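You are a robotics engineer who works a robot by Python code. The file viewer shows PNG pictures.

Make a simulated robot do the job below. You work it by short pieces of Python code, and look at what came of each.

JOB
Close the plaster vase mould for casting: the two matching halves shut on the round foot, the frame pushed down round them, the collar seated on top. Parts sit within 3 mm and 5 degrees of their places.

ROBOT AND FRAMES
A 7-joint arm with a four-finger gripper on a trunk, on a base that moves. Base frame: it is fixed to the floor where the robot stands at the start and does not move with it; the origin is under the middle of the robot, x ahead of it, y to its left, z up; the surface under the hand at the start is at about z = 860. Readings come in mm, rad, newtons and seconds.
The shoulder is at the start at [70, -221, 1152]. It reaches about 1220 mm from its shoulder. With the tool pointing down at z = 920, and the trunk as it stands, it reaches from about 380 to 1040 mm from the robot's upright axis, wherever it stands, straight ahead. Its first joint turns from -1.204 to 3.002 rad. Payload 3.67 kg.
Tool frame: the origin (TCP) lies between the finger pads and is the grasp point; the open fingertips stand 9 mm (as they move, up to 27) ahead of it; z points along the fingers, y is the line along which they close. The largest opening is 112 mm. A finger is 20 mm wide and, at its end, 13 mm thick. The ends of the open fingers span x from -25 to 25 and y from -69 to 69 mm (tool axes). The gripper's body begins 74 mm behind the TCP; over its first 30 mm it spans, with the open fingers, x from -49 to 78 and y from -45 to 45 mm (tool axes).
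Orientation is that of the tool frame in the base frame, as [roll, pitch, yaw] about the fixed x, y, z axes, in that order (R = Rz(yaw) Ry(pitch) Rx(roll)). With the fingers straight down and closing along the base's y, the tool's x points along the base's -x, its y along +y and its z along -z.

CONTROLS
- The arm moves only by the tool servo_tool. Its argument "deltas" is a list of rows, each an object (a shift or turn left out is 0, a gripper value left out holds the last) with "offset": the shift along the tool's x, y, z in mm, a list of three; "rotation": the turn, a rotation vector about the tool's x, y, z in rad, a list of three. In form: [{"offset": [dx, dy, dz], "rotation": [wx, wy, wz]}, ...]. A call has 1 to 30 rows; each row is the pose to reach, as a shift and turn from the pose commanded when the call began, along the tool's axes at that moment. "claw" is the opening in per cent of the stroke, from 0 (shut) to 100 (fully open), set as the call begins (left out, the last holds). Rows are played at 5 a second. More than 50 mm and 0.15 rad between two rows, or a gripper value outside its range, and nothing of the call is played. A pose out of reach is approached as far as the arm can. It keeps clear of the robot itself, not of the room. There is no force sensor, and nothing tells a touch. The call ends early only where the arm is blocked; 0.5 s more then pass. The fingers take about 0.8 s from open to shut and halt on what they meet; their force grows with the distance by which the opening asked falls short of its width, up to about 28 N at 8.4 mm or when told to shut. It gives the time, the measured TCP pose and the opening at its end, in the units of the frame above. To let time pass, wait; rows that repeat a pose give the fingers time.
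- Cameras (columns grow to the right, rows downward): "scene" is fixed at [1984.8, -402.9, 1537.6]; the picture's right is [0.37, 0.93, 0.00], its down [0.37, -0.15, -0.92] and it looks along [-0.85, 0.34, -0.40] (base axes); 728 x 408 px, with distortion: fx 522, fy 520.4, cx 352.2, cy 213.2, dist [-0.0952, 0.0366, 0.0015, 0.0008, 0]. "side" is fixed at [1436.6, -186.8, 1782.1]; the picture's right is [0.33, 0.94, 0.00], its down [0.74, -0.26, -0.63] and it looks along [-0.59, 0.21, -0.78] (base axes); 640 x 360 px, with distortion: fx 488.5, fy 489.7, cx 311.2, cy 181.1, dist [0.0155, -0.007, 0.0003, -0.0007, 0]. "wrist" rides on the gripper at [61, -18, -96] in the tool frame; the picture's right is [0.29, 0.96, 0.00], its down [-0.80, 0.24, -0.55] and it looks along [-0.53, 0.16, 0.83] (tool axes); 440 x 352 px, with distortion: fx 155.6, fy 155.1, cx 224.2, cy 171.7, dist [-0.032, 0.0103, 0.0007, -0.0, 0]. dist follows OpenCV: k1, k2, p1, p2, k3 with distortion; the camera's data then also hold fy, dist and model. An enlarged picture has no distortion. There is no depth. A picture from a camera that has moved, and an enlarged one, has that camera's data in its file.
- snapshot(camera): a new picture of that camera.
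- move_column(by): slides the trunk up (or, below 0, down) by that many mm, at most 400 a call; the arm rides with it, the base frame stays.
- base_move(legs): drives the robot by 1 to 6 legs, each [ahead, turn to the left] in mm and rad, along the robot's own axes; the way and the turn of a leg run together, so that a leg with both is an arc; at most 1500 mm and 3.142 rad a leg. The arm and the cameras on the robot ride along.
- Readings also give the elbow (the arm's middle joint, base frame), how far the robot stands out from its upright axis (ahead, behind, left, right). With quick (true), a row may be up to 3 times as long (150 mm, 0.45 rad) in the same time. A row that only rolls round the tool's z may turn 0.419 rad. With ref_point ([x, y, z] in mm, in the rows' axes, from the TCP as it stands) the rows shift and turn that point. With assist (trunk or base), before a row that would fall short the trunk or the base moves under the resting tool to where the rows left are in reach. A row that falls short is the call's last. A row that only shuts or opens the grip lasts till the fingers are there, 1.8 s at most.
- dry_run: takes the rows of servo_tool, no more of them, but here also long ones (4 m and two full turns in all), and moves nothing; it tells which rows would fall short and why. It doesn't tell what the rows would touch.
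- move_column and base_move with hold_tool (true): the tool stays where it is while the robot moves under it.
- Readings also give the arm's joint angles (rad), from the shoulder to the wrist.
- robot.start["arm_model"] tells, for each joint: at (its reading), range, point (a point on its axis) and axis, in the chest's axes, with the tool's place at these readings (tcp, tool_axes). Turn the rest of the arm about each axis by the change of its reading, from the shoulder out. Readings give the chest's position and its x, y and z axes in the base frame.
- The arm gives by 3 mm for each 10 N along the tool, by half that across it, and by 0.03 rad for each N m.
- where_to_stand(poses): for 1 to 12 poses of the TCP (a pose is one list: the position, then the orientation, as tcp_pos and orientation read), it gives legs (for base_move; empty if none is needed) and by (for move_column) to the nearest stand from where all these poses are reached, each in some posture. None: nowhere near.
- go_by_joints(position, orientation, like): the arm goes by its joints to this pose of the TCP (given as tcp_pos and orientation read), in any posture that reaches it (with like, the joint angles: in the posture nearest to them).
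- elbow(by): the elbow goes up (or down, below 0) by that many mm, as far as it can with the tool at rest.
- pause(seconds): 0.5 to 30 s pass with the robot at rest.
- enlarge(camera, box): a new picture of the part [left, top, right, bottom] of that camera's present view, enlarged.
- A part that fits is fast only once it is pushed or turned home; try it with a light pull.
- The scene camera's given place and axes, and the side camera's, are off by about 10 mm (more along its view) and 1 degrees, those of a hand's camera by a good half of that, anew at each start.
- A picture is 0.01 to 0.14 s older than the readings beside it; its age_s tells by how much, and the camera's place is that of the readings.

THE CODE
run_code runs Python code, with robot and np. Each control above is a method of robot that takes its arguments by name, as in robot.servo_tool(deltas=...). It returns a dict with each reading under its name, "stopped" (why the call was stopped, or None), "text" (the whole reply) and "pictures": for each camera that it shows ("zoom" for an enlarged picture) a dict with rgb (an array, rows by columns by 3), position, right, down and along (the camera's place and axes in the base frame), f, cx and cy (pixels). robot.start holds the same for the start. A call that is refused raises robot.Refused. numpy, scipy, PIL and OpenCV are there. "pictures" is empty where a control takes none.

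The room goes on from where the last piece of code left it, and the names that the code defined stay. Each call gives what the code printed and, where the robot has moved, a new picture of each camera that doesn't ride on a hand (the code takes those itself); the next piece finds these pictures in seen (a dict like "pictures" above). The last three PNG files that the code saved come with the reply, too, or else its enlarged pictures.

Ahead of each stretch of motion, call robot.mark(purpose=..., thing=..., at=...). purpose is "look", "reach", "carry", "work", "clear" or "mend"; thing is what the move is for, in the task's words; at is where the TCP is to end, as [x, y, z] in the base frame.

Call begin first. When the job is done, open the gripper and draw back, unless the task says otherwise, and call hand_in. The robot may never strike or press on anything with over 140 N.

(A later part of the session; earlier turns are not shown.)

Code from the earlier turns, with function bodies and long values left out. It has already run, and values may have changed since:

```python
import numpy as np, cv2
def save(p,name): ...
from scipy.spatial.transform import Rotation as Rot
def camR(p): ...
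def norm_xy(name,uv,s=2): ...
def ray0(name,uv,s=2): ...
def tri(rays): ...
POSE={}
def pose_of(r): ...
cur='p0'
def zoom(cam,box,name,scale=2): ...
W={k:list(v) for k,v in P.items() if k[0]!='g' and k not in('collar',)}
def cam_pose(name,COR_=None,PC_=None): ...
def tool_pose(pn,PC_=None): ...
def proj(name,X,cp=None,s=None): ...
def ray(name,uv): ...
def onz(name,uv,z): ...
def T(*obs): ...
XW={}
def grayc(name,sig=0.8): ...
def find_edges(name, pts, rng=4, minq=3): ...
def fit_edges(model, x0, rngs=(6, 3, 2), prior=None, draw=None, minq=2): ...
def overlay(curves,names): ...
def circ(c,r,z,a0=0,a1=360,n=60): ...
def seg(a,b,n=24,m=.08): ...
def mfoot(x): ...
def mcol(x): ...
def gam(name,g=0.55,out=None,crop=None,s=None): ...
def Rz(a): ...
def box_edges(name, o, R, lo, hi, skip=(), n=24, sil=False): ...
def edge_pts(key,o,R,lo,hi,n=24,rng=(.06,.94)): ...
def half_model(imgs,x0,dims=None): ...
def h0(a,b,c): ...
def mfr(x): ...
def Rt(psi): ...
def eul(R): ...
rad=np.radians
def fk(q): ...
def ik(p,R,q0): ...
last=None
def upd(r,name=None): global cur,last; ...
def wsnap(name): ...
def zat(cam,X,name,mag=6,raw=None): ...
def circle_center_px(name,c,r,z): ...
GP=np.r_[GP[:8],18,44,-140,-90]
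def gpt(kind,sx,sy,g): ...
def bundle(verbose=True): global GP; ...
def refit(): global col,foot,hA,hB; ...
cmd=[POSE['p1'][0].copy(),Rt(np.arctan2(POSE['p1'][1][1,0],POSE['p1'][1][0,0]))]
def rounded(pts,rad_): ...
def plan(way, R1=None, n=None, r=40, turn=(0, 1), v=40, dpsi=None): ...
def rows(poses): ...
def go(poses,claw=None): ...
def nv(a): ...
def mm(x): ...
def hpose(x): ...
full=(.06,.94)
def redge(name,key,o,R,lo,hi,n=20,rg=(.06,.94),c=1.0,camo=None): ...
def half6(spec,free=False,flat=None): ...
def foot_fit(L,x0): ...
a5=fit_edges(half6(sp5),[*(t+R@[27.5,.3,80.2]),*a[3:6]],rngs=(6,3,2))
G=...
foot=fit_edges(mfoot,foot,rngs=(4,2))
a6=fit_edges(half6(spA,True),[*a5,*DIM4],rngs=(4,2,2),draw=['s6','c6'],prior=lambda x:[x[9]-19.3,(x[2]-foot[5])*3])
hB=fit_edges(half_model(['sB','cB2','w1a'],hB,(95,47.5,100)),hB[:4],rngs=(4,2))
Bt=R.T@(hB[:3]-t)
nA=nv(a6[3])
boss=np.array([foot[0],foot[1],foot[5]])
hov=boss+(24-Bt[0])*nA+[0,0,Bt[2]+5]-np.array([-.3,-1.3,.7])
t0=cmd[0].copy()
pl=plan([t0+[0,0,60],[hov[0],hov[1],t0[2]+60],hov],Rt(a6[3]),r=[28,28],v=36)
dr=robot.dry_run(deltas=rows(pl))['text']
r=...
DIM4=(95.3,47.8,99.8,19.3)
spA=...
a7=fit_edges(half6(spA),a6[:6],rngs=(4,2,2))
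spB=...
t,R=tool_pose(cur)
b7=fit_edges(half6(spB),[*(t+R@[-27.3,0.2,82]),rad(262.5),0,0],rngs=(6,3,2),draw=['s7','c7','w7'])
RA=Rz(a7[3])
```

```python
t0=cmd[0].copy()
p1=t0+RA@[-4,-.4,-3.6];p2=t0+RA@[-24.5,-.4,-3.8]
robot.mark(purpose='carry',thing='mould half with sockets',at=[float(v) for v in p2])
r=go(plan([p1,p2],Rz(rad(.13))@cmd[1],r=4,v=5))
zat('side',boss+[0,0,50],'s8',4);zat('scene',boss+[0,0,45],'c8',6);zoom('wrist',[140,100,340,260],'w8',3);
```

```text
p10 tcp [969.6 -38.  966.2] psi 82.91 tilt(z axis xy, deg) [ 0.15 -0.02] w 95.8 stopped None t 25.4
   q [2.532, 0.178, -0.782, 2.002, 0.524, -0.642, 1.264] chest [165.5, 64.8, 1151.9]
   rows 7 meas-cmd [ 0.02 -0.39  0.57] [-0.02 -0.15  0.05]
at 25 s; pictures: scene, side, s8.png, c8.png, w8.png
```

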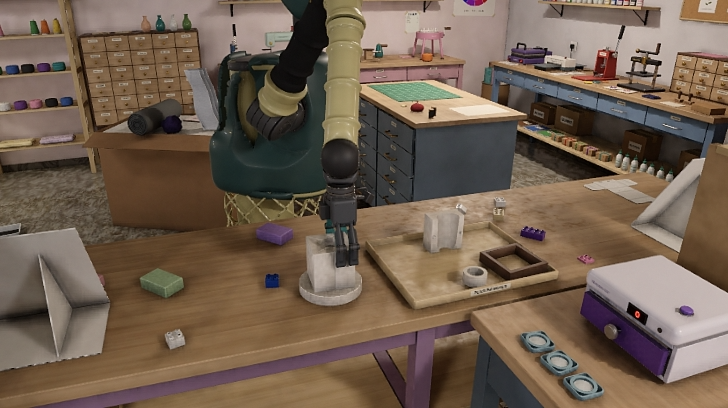

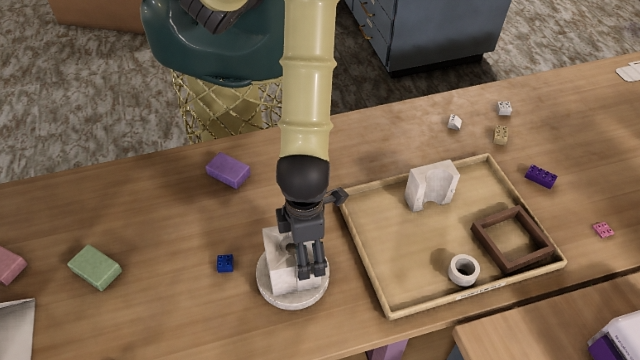

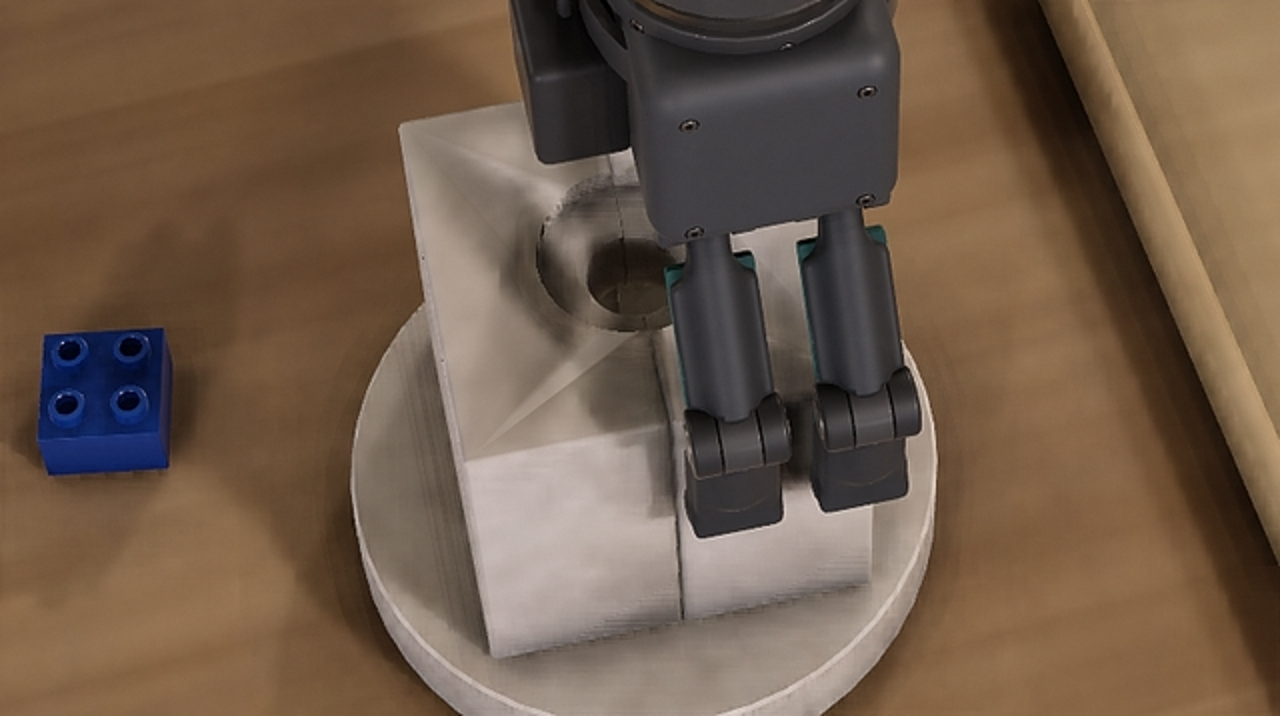

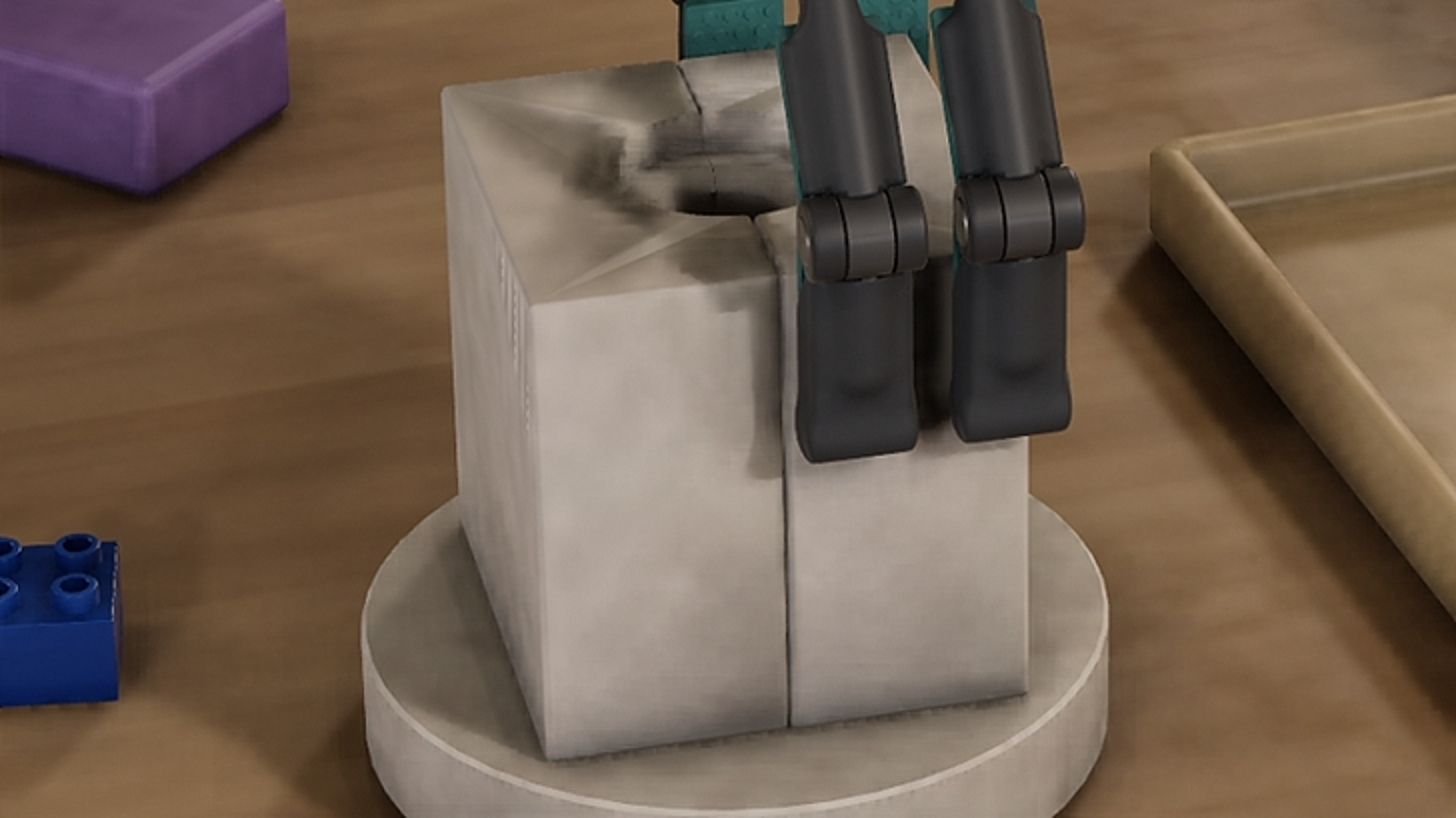

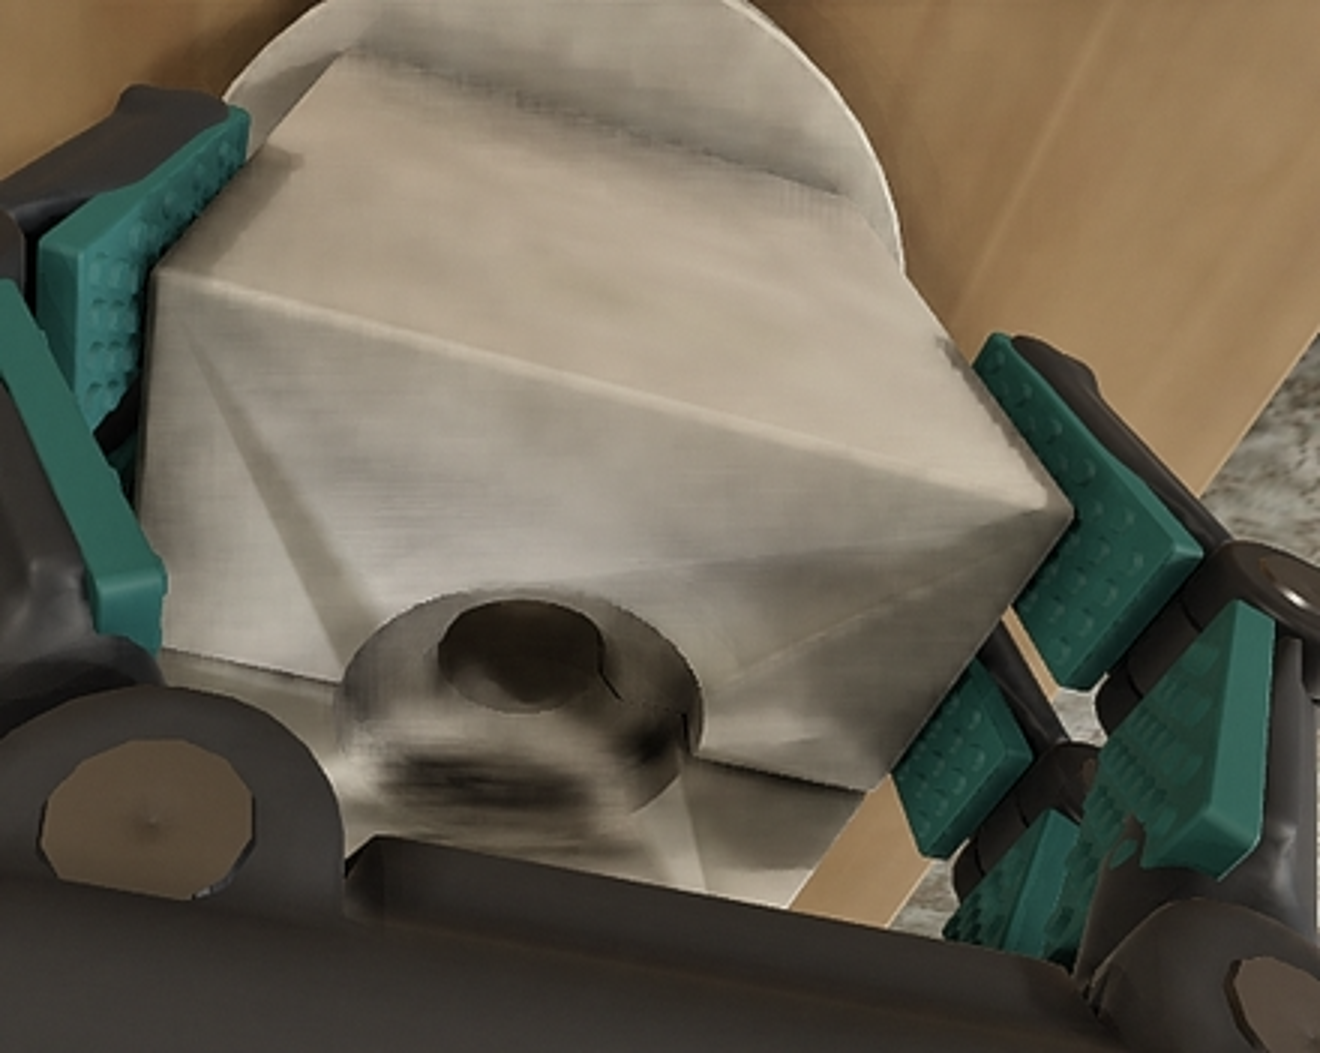

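```python
def fpose(x):return np.array(x[:3]),Rot.from_rotvec([x[4],x[5],0]).as_matrix()@Rz(x[3])
def sq(key,o,R,a,z,rg=full,n=20):return edge_pts(key,o,R,[-a/2,-a/2,z-1],[a/2,a/2,z],n,rg)
E={'-y':(0,0,1),'+y':(0,1,1),'-x':(1,0,1),'+x':(1,1,1)}
def mfr2(x):
    o,R=fpose([*x[:4],0,0]);a,w,zw,H=x[4:8];L=[]
    for n in('sF2','sF3','cF','sG6'):L+=[(n,sq(E['-x'],o,R,a,0,(.35,.95))),(n,sq(E['+y'],o,R,a,0))]
    for n in('sF3','cF'):L+=[(n,sq(E['+x'],o,R,a,0)),(n,sq(E['-y'],o,R,a,0,(.3,.95)))]
    L+=[('w6f',sq(E['-y'],o,R,a,0)),('w6f',sq(E['+x'],o,R,a,0,(.03,.5))),('w6f',sq(E['-x'],o,R,w,-zw,(.03,.6))),('sF3',sq(E['+x'],o,R,w,-zw)),('w6f',sq(E['-y'],o,R,w,-H+zw,(.05,.9))),('w6f',sq(E['+x'],o,R,w,-H+zw,(.05,.8))),('sF2',sq(E['+y'],o,R,w,-H+zw,(.05,.6))),('sF2',sq(E['-x'],o,R,w,-H+zw,(.1,.9)))]
    return L
fc=(XW['F1']+XW['F3'])/2
fr=fit_edges(mfr2,[*fc,rad(2.7),122,96.5,5,28],rngs=(5,3,2),draw=['w6f','sF2'],prior=lambda x:[(x[7]-28)*3]);print(np.degrees(fr[3]))
```

```text
fit [1049.3   402.93  890.69    0.05  121.56   97.91    3.75   29.57] med 0.42 n 337
2.632074685027538
at 25 s; pictures: o_w6f.png, o_sF2.png
```

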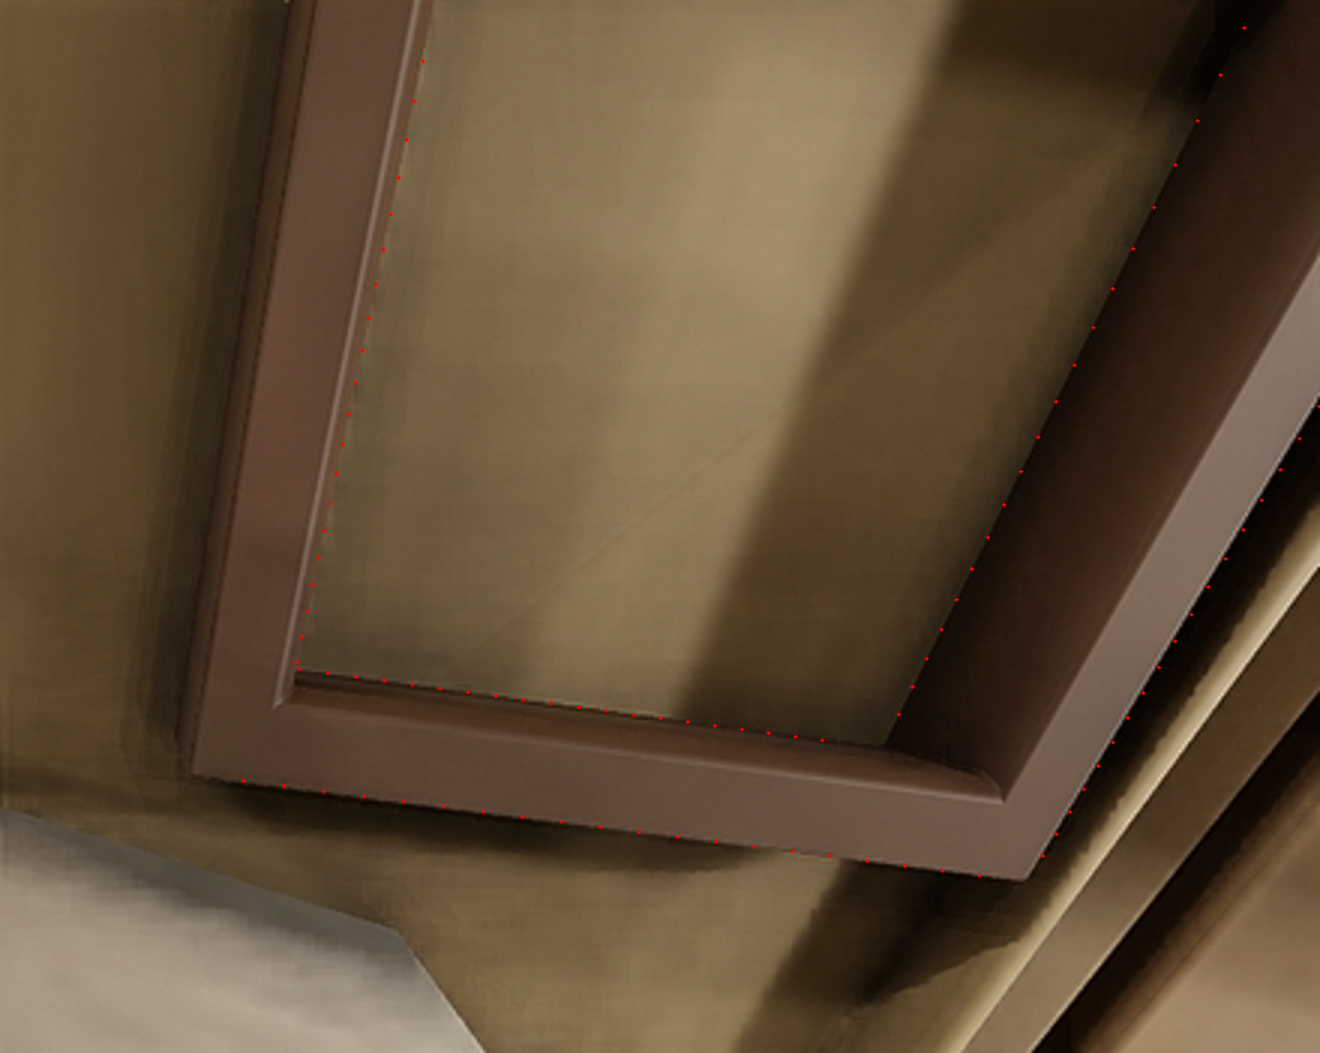

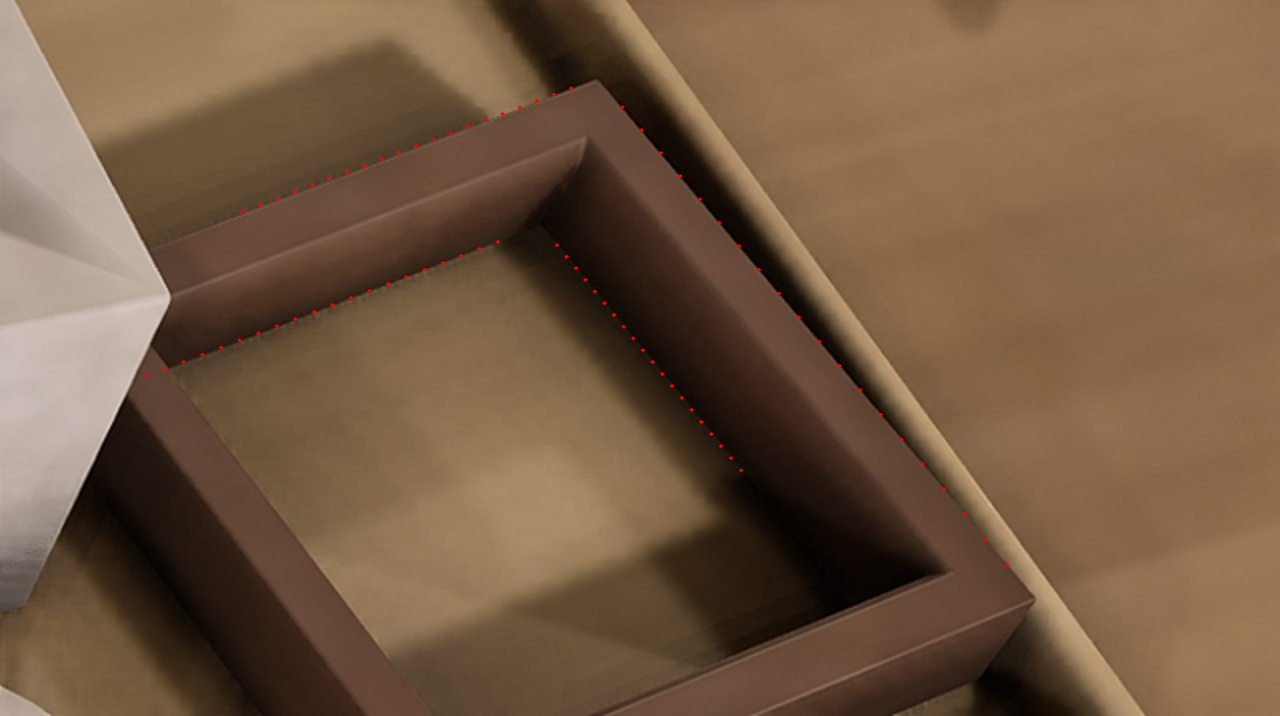

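```python
RF=Rz(fr[3]);gF=np.array([fr[0],fr[1],891.3-14+26.4])+RF@[-54.9,0,0];psiF=fr[3]+np.pi/2;print(gF)
t0=cmd[0].copy();up=t0+[3,45,68]
robot.mark(purpose='clear',thing='mould half with sockets',at=[float(v) for v in up])
r=go([(cmd[0],cmd[1])],claw=95.5)
assert r['grip_width']>104
r=go(plan([t0+[0,0,68],up],r=26,v=36))
tg=gF-[-.5,-1,1]
pl=plan([[tg[0],tg[1],985],tg],Rt(psiF),r=55,turn=(0,.7),v=42)
print(np.array([p for p,_ in pl]));dr=robot.dry_run(deltas=rows(pl))['text'];print(dr)
if 'every row' in dr:
    robot.mark(purpose='reach',thing='frame',at=[float(v) for v in gF])
    r=go(pl,claw=28)
    zat('side',boss+[0,0,50],'s9',4);zat('scene',boss+[0,0,45],'c9',6)
    t,R=POSE[cur];zat('side',t+[40,0,0],'sG9',4);zat('scene',t+[40,0,15],'cG9',5.5);zoom('wrist',[140,60,390,260],'w9',3)
```

```text
[994.45 400.41 903.7 ]
p11 tcp [969.9 -41.1 965.2] psi 82.91 tilt(z axis xy, deg) [ 0.15 -0.02] w 106.8 stopped None t 26.0
   q [2.532, 0.18, -0.782, 2.002, 0.522, -0.641, 1.262] chest [165.4, 64.6, 1151.9]
   rows 1 meas-cmd [ 0.32 -3.49 -0.43] [-0.02 -0.15  0.05]
p12 tcp [ 971.1    6.6 1034.4] psi 82.91 tilt(z axis xy, deg) [ 0.03 -0.  ] w 106.8 stopped None t 27.4
   q [2.571, 0.058, -0.787, 1.969, 0.517, -0.782, 1.34] chest [165.3, 64.5, 1151.9]
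   rows 4 meas-cmd [-1.48 -0.79  0.77] [-0.   -0.03  0.05]
[[ 972.89   12.81 1032.96]
 [ 973.81   29.09 1030.95]
 [ 975.35   56.22 1027.61]
 [ 977.49   93.87 1022.96]
 [ 979.8   134.57 1017.94]
 [ 982.11  175.27 1012.91]
 [ 984.42  215.97 1007.89]
 [ 986.73  256.67 1002.87]
 [ 989.05  297.37  997.84]
 [ 991.36  338.07  992.82]
 [ 993.58  377.2   981.87]
 [ 994.81  398.78  951.76]
 [ 994.95  401.41  924.61]
 [ 994.95  401.41  908.18]
 [ 994.95  401.41  902.7 ]]
every row is in reach
p13 tcp [992.1 400.5 919.2] psi 92.53 tilt(z axis xy, deg) [-0.72 -0.09] w 34.3 stopped None t 30.8
   q [2.199, -0.209, -0.449, 1.522, 0.651, -0.881, 1.702] chest [162.4, 63.4, 1151.9]
   rows 15 meas-cmd [-2.85 -0.91 16.5 ] [-0.09  0.72 -0.1 ]
at 31 s; pictures: scene, side, sG9.png, cG9.png, w9.png
```

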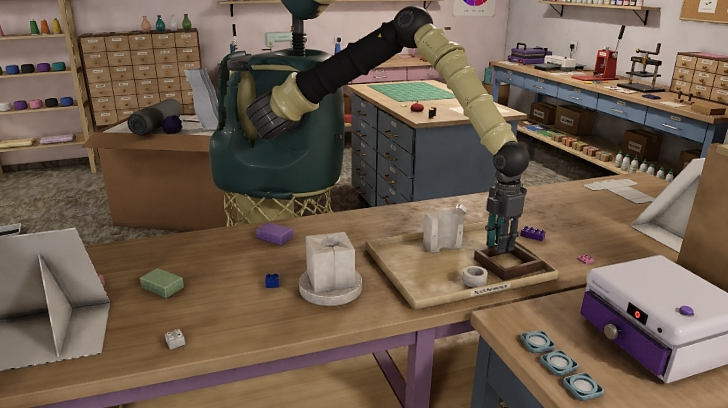

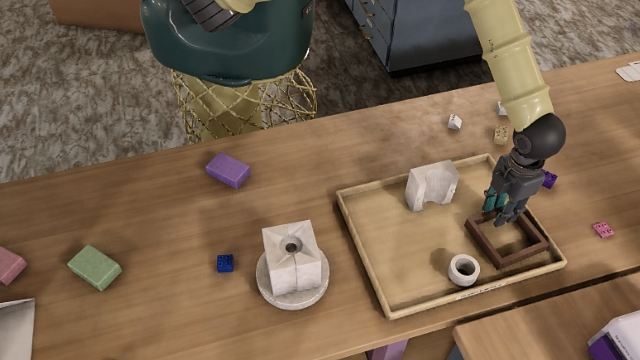

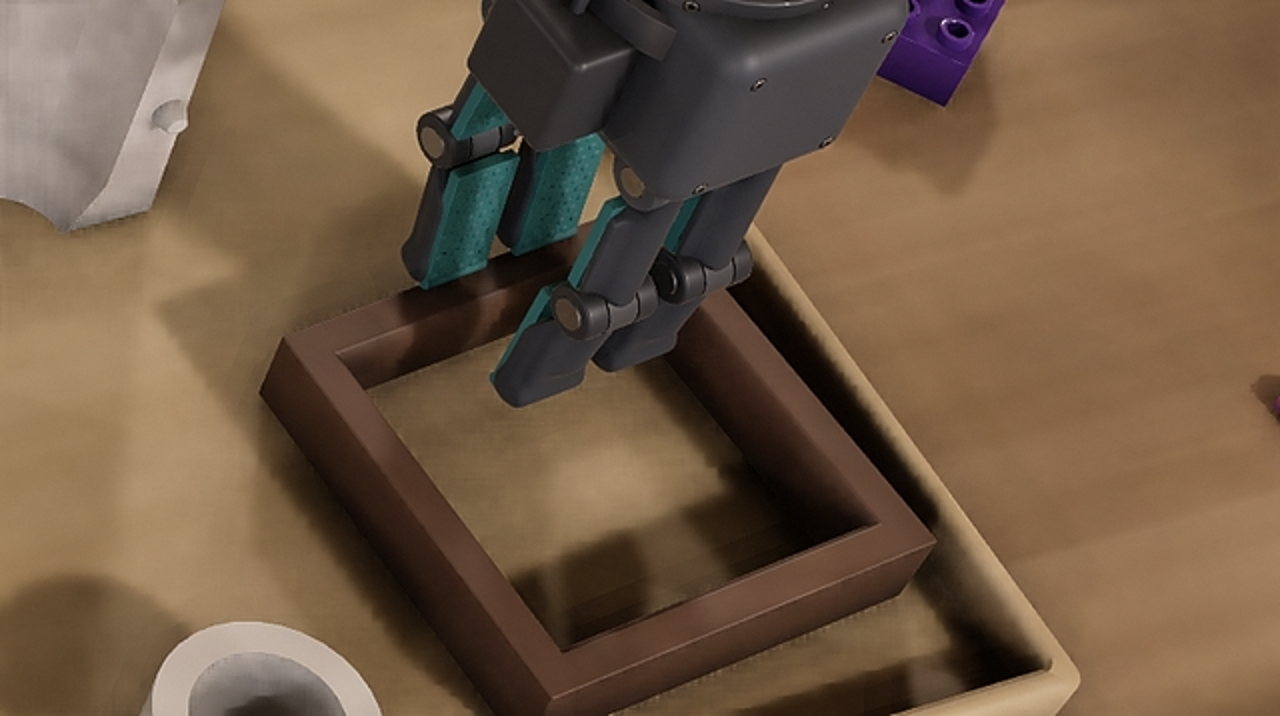

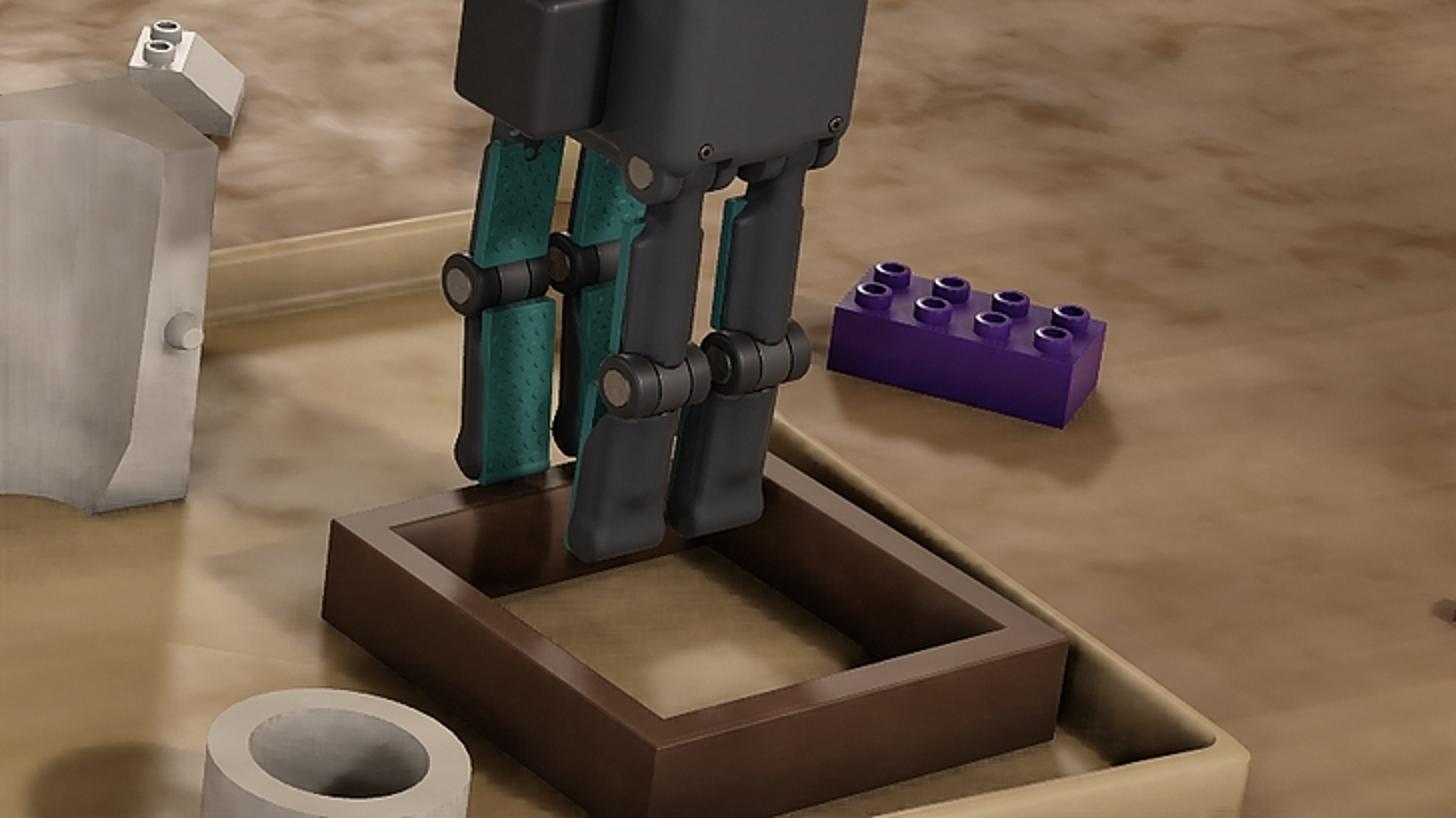

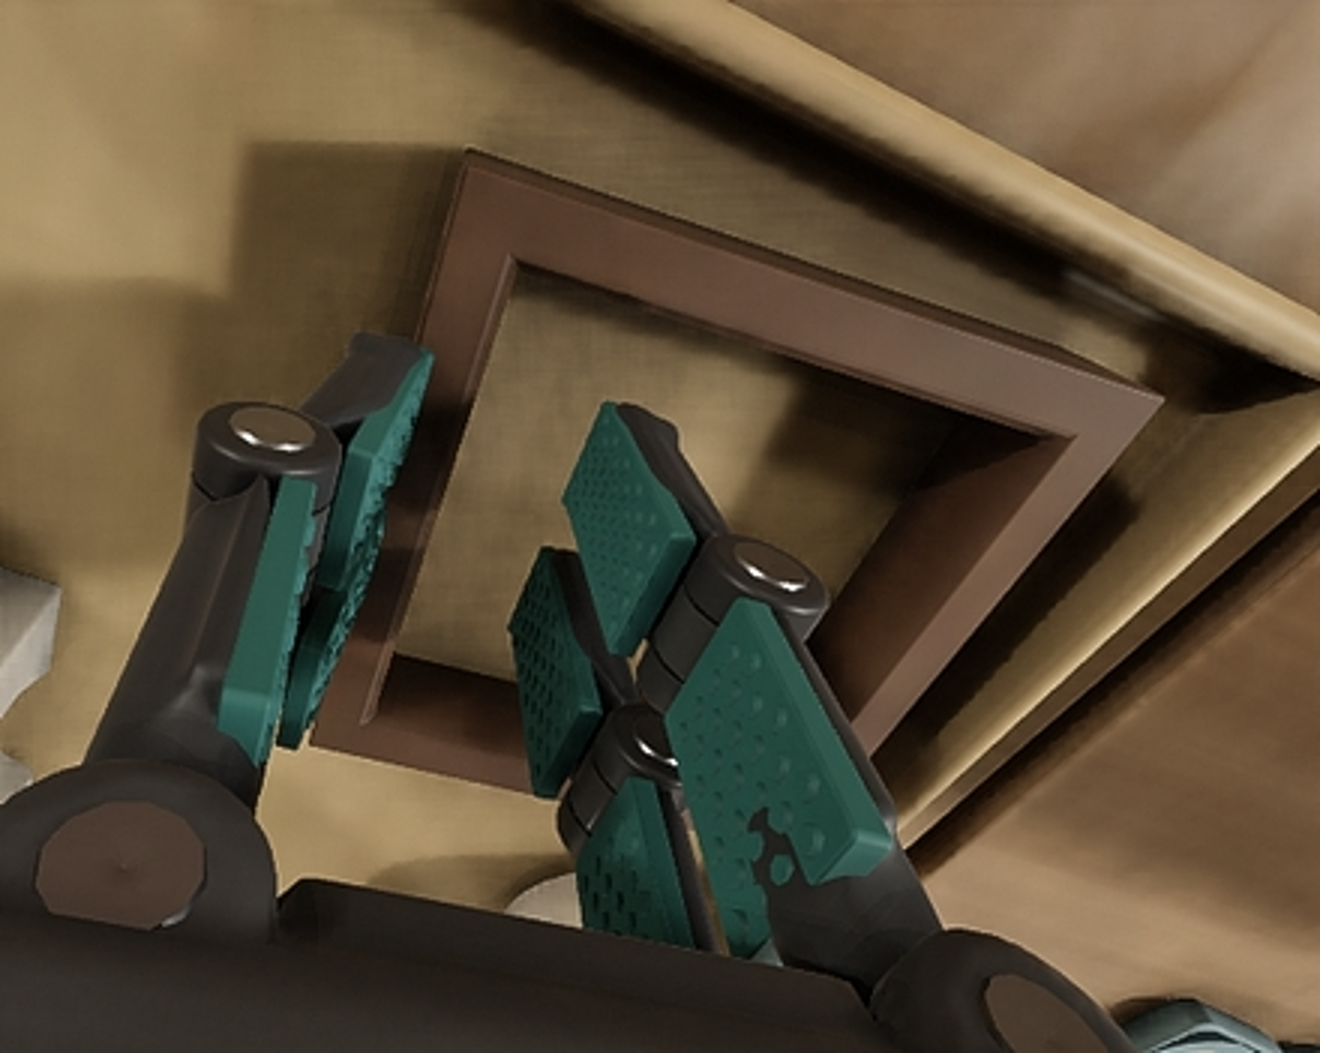

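```python
for k,(a_,b_) in dict(F2=((936,543),(1068,641)),F3=((552,699),(659,749)),F4=((285,338),(331,520))).items():
    print(k,T(('sG9',a_),('cG9',b_)),XW.get(k))
print('tray corner',T(('sG9',(1049,668)),('cG9',(1213,743))),T(('sF3',(1122,455)),('cF',(1260,486))))
t,R=POSE[cur]
for n,uv in[('sG9',(424,288)),('cG9',(481,484))]:print(onz(n,uv,891.5))
print('screws',[proj('sG9',t+R@gpt(k,s,1,GP)) for k,s in[('su',-1),('su',1),('sl',-1),('sl',1)]])
print(last['text'])
for n in('s9','c9'):gam(n,1.0)
```

```text
F2 (array([1094.65,  458.28,  891.13]), [np.float64(0.10482892383088543), np.float64(0.10482892383074337)]) [1108.02  465.57  891.56]
F3 (array([1100.43,  337.75,  891.26]), [np.float64(0.30554295135271986), np.float64(0.30554295135283915)]) [1113.86  344.39  891.56]
F4 (array([979.64, 331.46, 891.58]), [np.float64(0.36536369193039103), np.float64(0.36536369193057616)]) None
tray corner (array([1132.64,  469.29,  881.71]), [np.float64(0.03663492782298834), np.float64(0.03663492782284785)]) (array([1132.69,  469.4 ,  881.22]), [np.float64(0.13035488004510704), np.float64(0.13035488004479254)])
[978.18 376.64 891.5 ]
[977.28 376.36 891.5 ]
screws [array([757.34,  86.89]), array([888.15,  39.18]), array([698.17, 191.3 ]), array([825.06, 144.26])]
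clock: 30.8
tcp_pos: [992.1, 400.5, 919.2]
orientation: [-3.129, 0.001, 1.615]
grip_width: 34.3
joint angles: [2.199, -0.209, -0.449, 1.522, 0.651, -0.881, 1.702]
elbow: [617.7, 313.8, 1425.4]
joints allow a turn about the tool's z of: [1.396, -5.76]
trunk travel left (down, up): [-600.0, 240.0]
robot x, y, heading: [165.6, 66.2, 0.745]
stands out: [906.0, 280.0, 300.0, 385.0]
chest position: [162.4, 63.4, 1151.9]
chest axes: [[0.7316, 0.6818, 0.0022], [-0.6818, 0.7316, -0.0009], [-0.0022, -0.0009, 1.0]]
at 31 s; pictures: s9.png, c9.png
```

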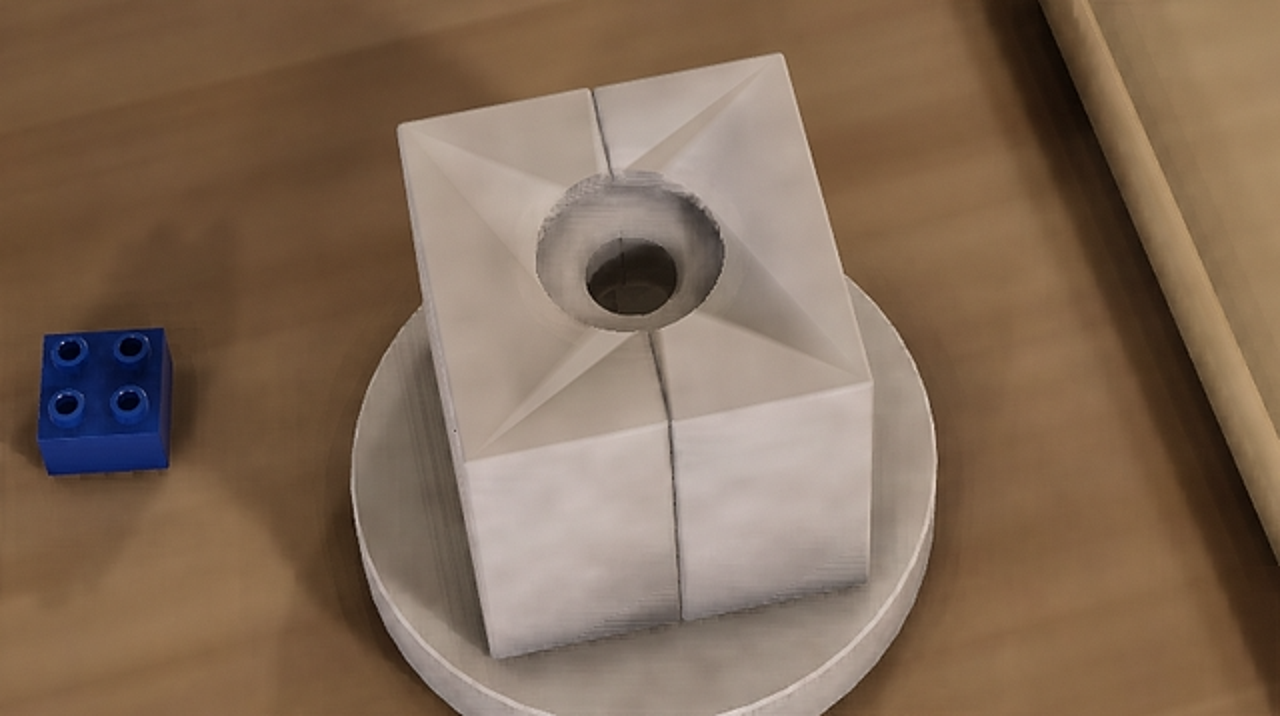

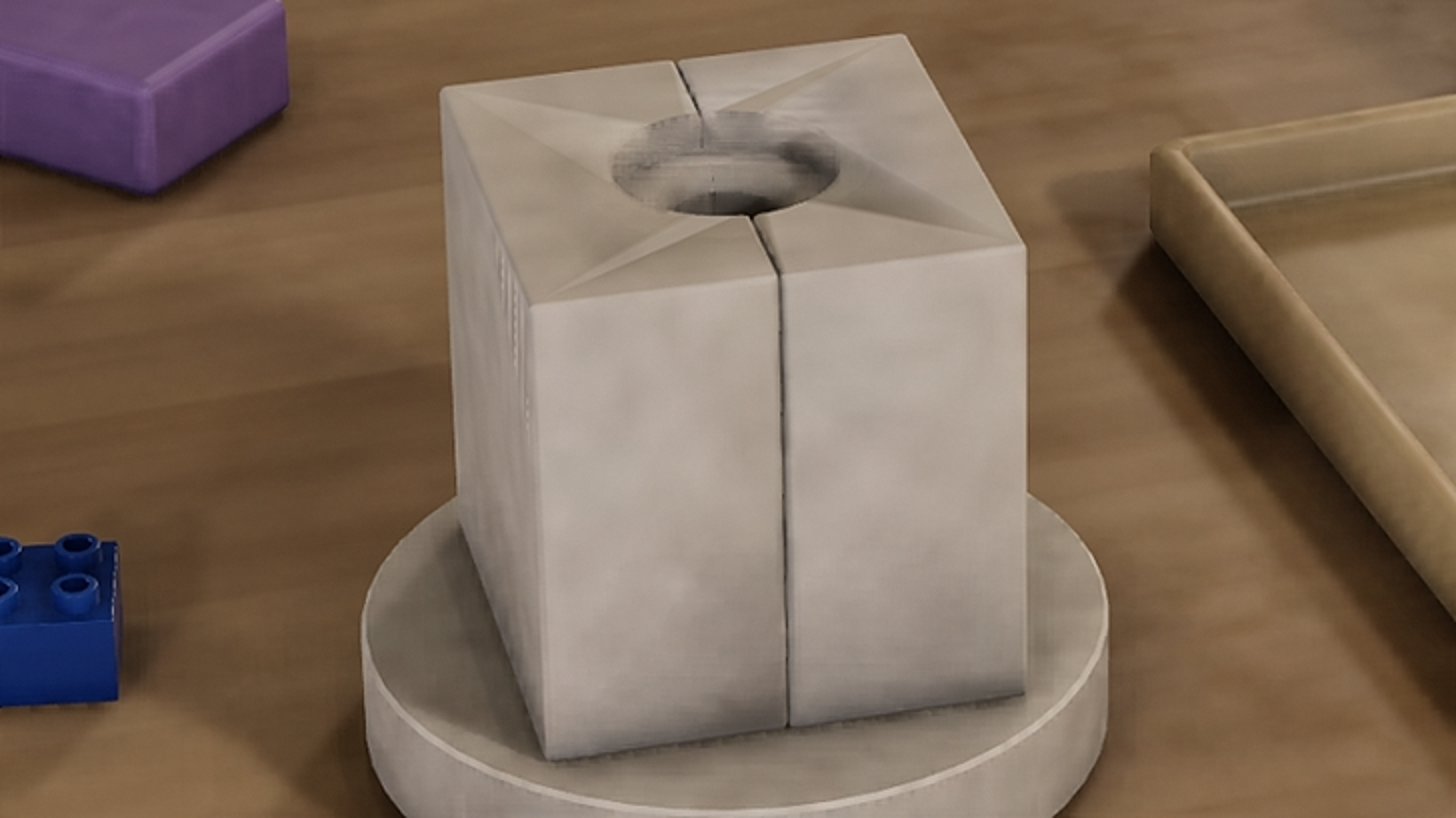

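```python
def frame_spec(spec,flat=None):
    def m(x):
        o,R=fpose(x if flat is None else [x[0],x[1],flat,x[2],0,0])
        return [(n,sq(E[k],o,R,a_,z,rg)) for n,k,a_,z,rg in spec]
    return m
FA=121.7
sp=[(n,k,FA,0,rg) for n in('sG9','cG9') for k,rg in[('-x',(.03,.25)),('+y',(.35,.95)),('+x',full),('-y',full)]]
f9=fit_edges(frame_spec(sp),[1037.2,394.9,891.4,rad(2.75),0,0],rngs=(5,3,2));print(np.degrees(f9[3:]))
gF=np.array([f9[0],f9[1],891.5-14+26.6])+Rz(f9[3])@[-54.9,0,0];print(gF)
t0=cmd[0].copy();tg=gF-[-.5,-1,1]
robot.mark(purpose='mend',thing='frame',at=[float(v) for v in gF+[0,0,25]])
r=go(plan([[t0[0],t0[1],930],[tg[0],tg[1],929]],Rt(f9[3]+np.pi/2),r=6,v=8))
t,R=POSE[cur];zat('side',t+[45,0,-20],'sG10',4);zat('scene',t+[45,0,-10],'cG10',5.5);zoom('wrist',[140,60,390,260],'w10',3);
```

```text
fit [1036.86  395.11  891.65    0.05   -0.      0.  ] med 0.02 n 157
[ 2.96 -0.11  0.17]
[982.03 392.27 904.1 ]
p14 tcp [984.4 391.4 927.8] psi 93.16 tilt(z axis xy, deg) [-0.14 -0.12] w 31.5 stopped None t 33.2
   q [2.232, -0.223, -0.454, 1.571, 0.661, -0.864, 1.672] chest [165.8, 64.8, 1152.3]
   rows 7 meas-cmd [ 1.87 -1.87 -1.2 ] [-0.12  0.14  0.2 ]
at 33 s; pictures: scene, side, sG10.png, cG10.png, w10.png
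```

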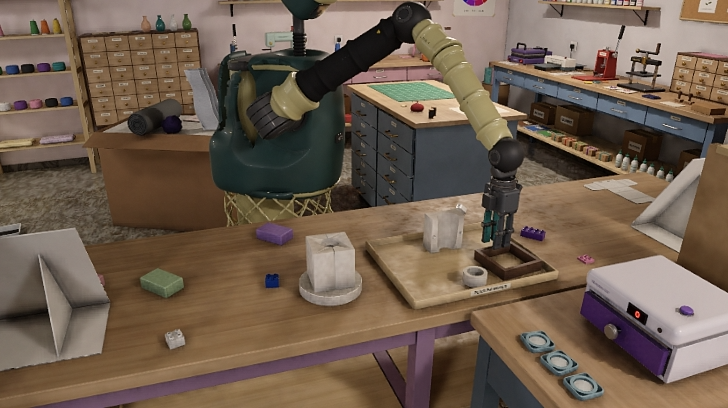

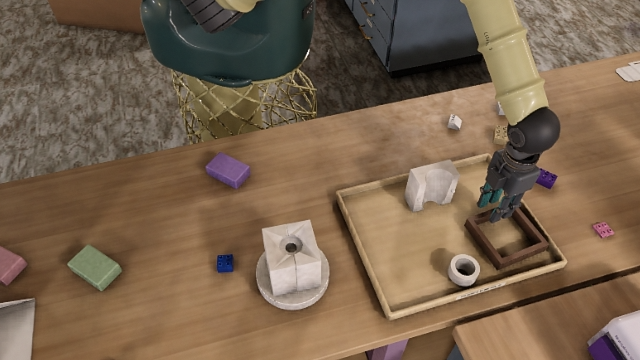

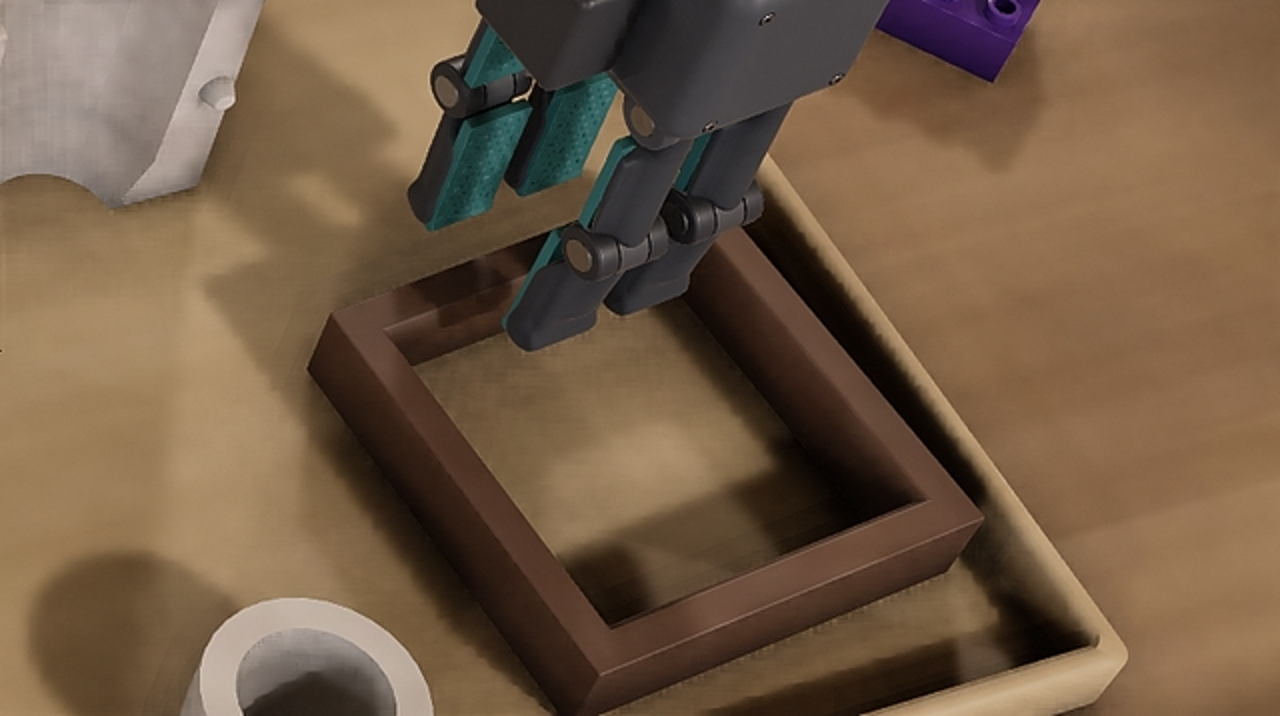

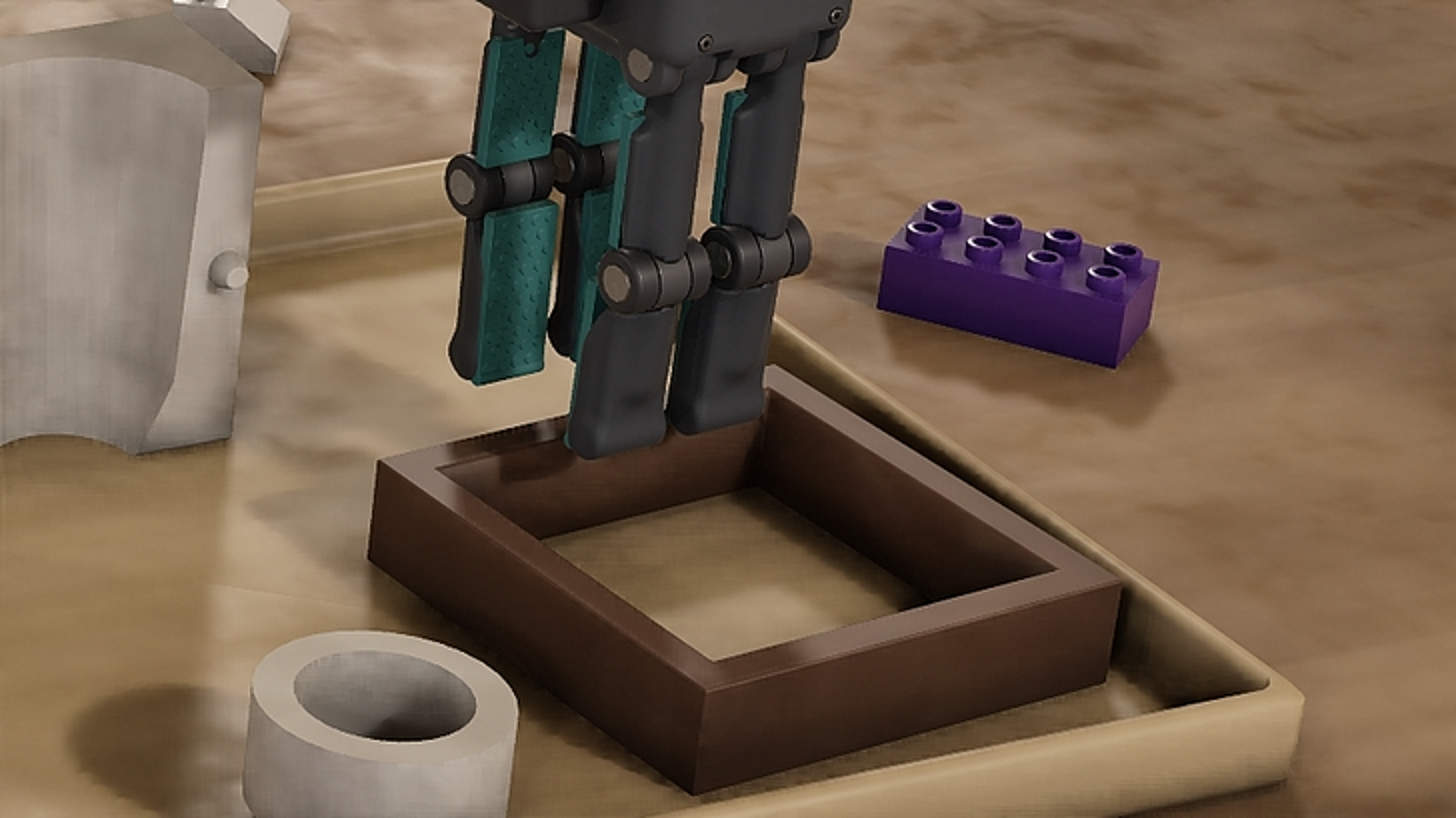

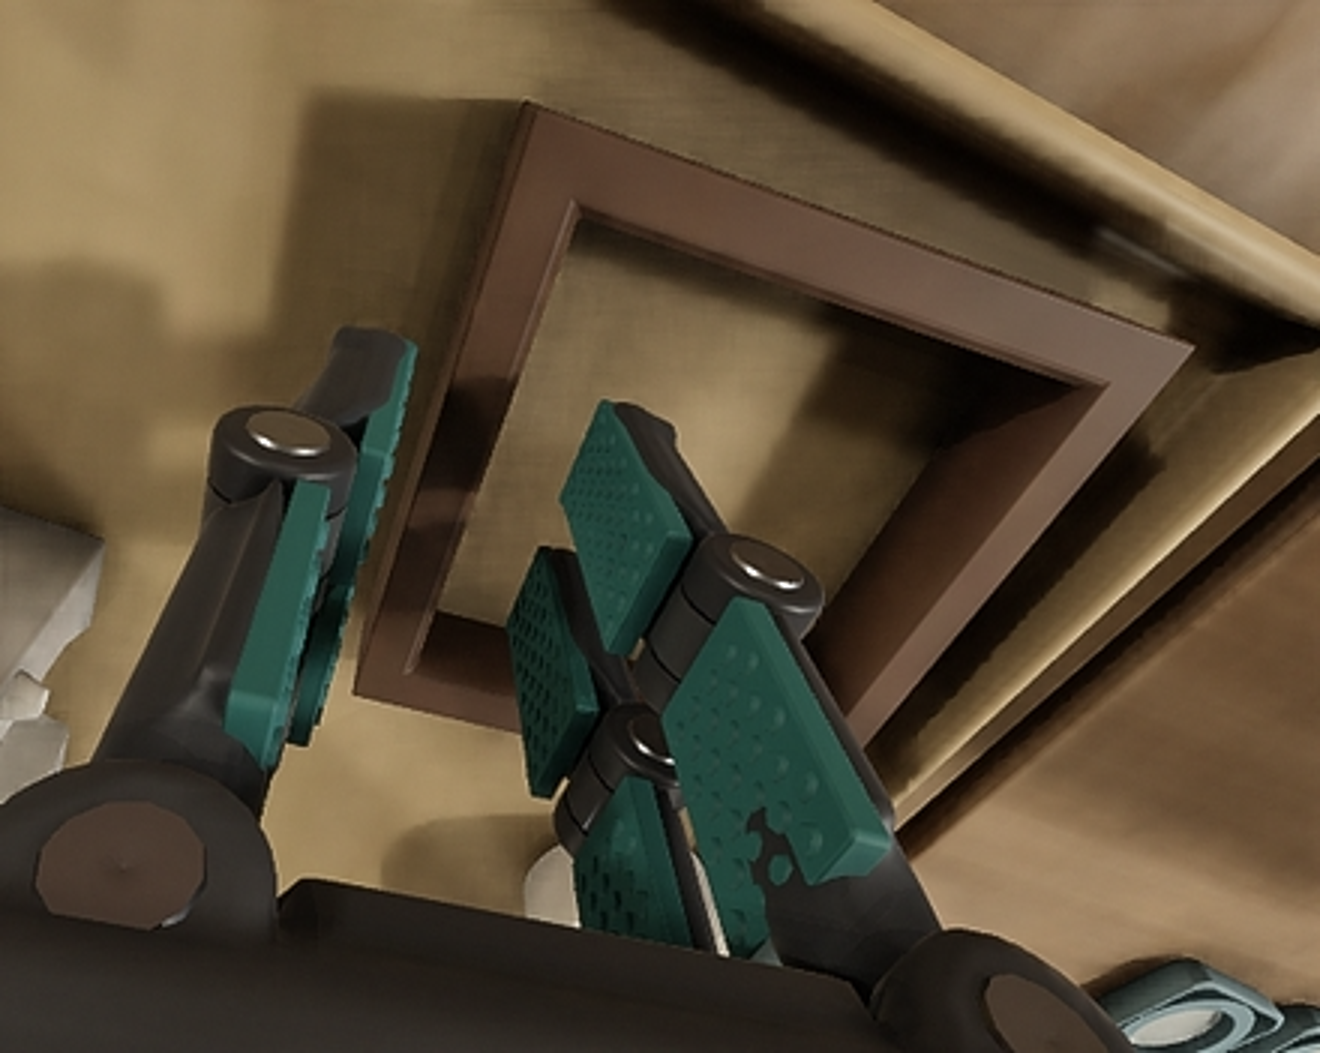

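```python
sp=[(n,k,FA,0,rg) for n in('sG10','cG10') for k,rg in[('-x',(.03,.4)),('+y',(.25,.95)),('+x',full),('-y',full)]]
f10=fit_edges(frame_spec(sp),f9,rngs=(5,3,2));print(np.degrees(f10[3:]))
print('far tip',T(('sG10',(430,229)),('cG10',(475,385))))
gF=np.array([f10[0],f10[1],891.6-14+26.6])+Rz(f10[3])@[-54.9,0,0];print(gF)
t,R=POSE[cur];d=gF-t;print('move',d)
t0=cmd[0].copy()
robot.mark(purpose='reach',thing='frame',at=[float(v) for v in gF])
r=go(plan([t0+[d[0]*.7,d[1]*.7,-8],t0+[d[0]*.7,d[1]*.7,d[2]-.8]],r=6,v=7))
t,R=POSE[cur];zat('side',t+[45,0,0],'sG11',4);zat('scene',t+[45,0,10],'cG11',5.5);zoom('wrist',[140,60,390,260],'w11',3);
```

```text
fit [1036.99  395.1   891.62    0.05   -0.      0.  ] med 0.03 n 159
[ 2.87 -0.09  0.1 ]
far tip (array([968.36, 366.44, 900.1 ]), [np.float64(0.4226284088801839), np.float64(0.4226284088801505)])
[982.16 392.35 904.2 ]
move [ -2.24   0.95 -23.6 ]
p15 tcp [980.7 392.6 904.4] psi 93.16 tilt(z axis xy, deg) [-0.14 -0.12] w 31.5 stopped None t 34.5
   q [2.208, -0.22, -0.44, 1.58, 0.672, -0.829, 1.665] chest [165.8, 64.8, 1152.3]
   rows 5 meas-cmd [-0.26 -1.34 -0.2 ] [-0.12  0.14  0.2 ]
at 35 s; pictures: scene, side, sG11.png, cG11.png, w11.png
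```

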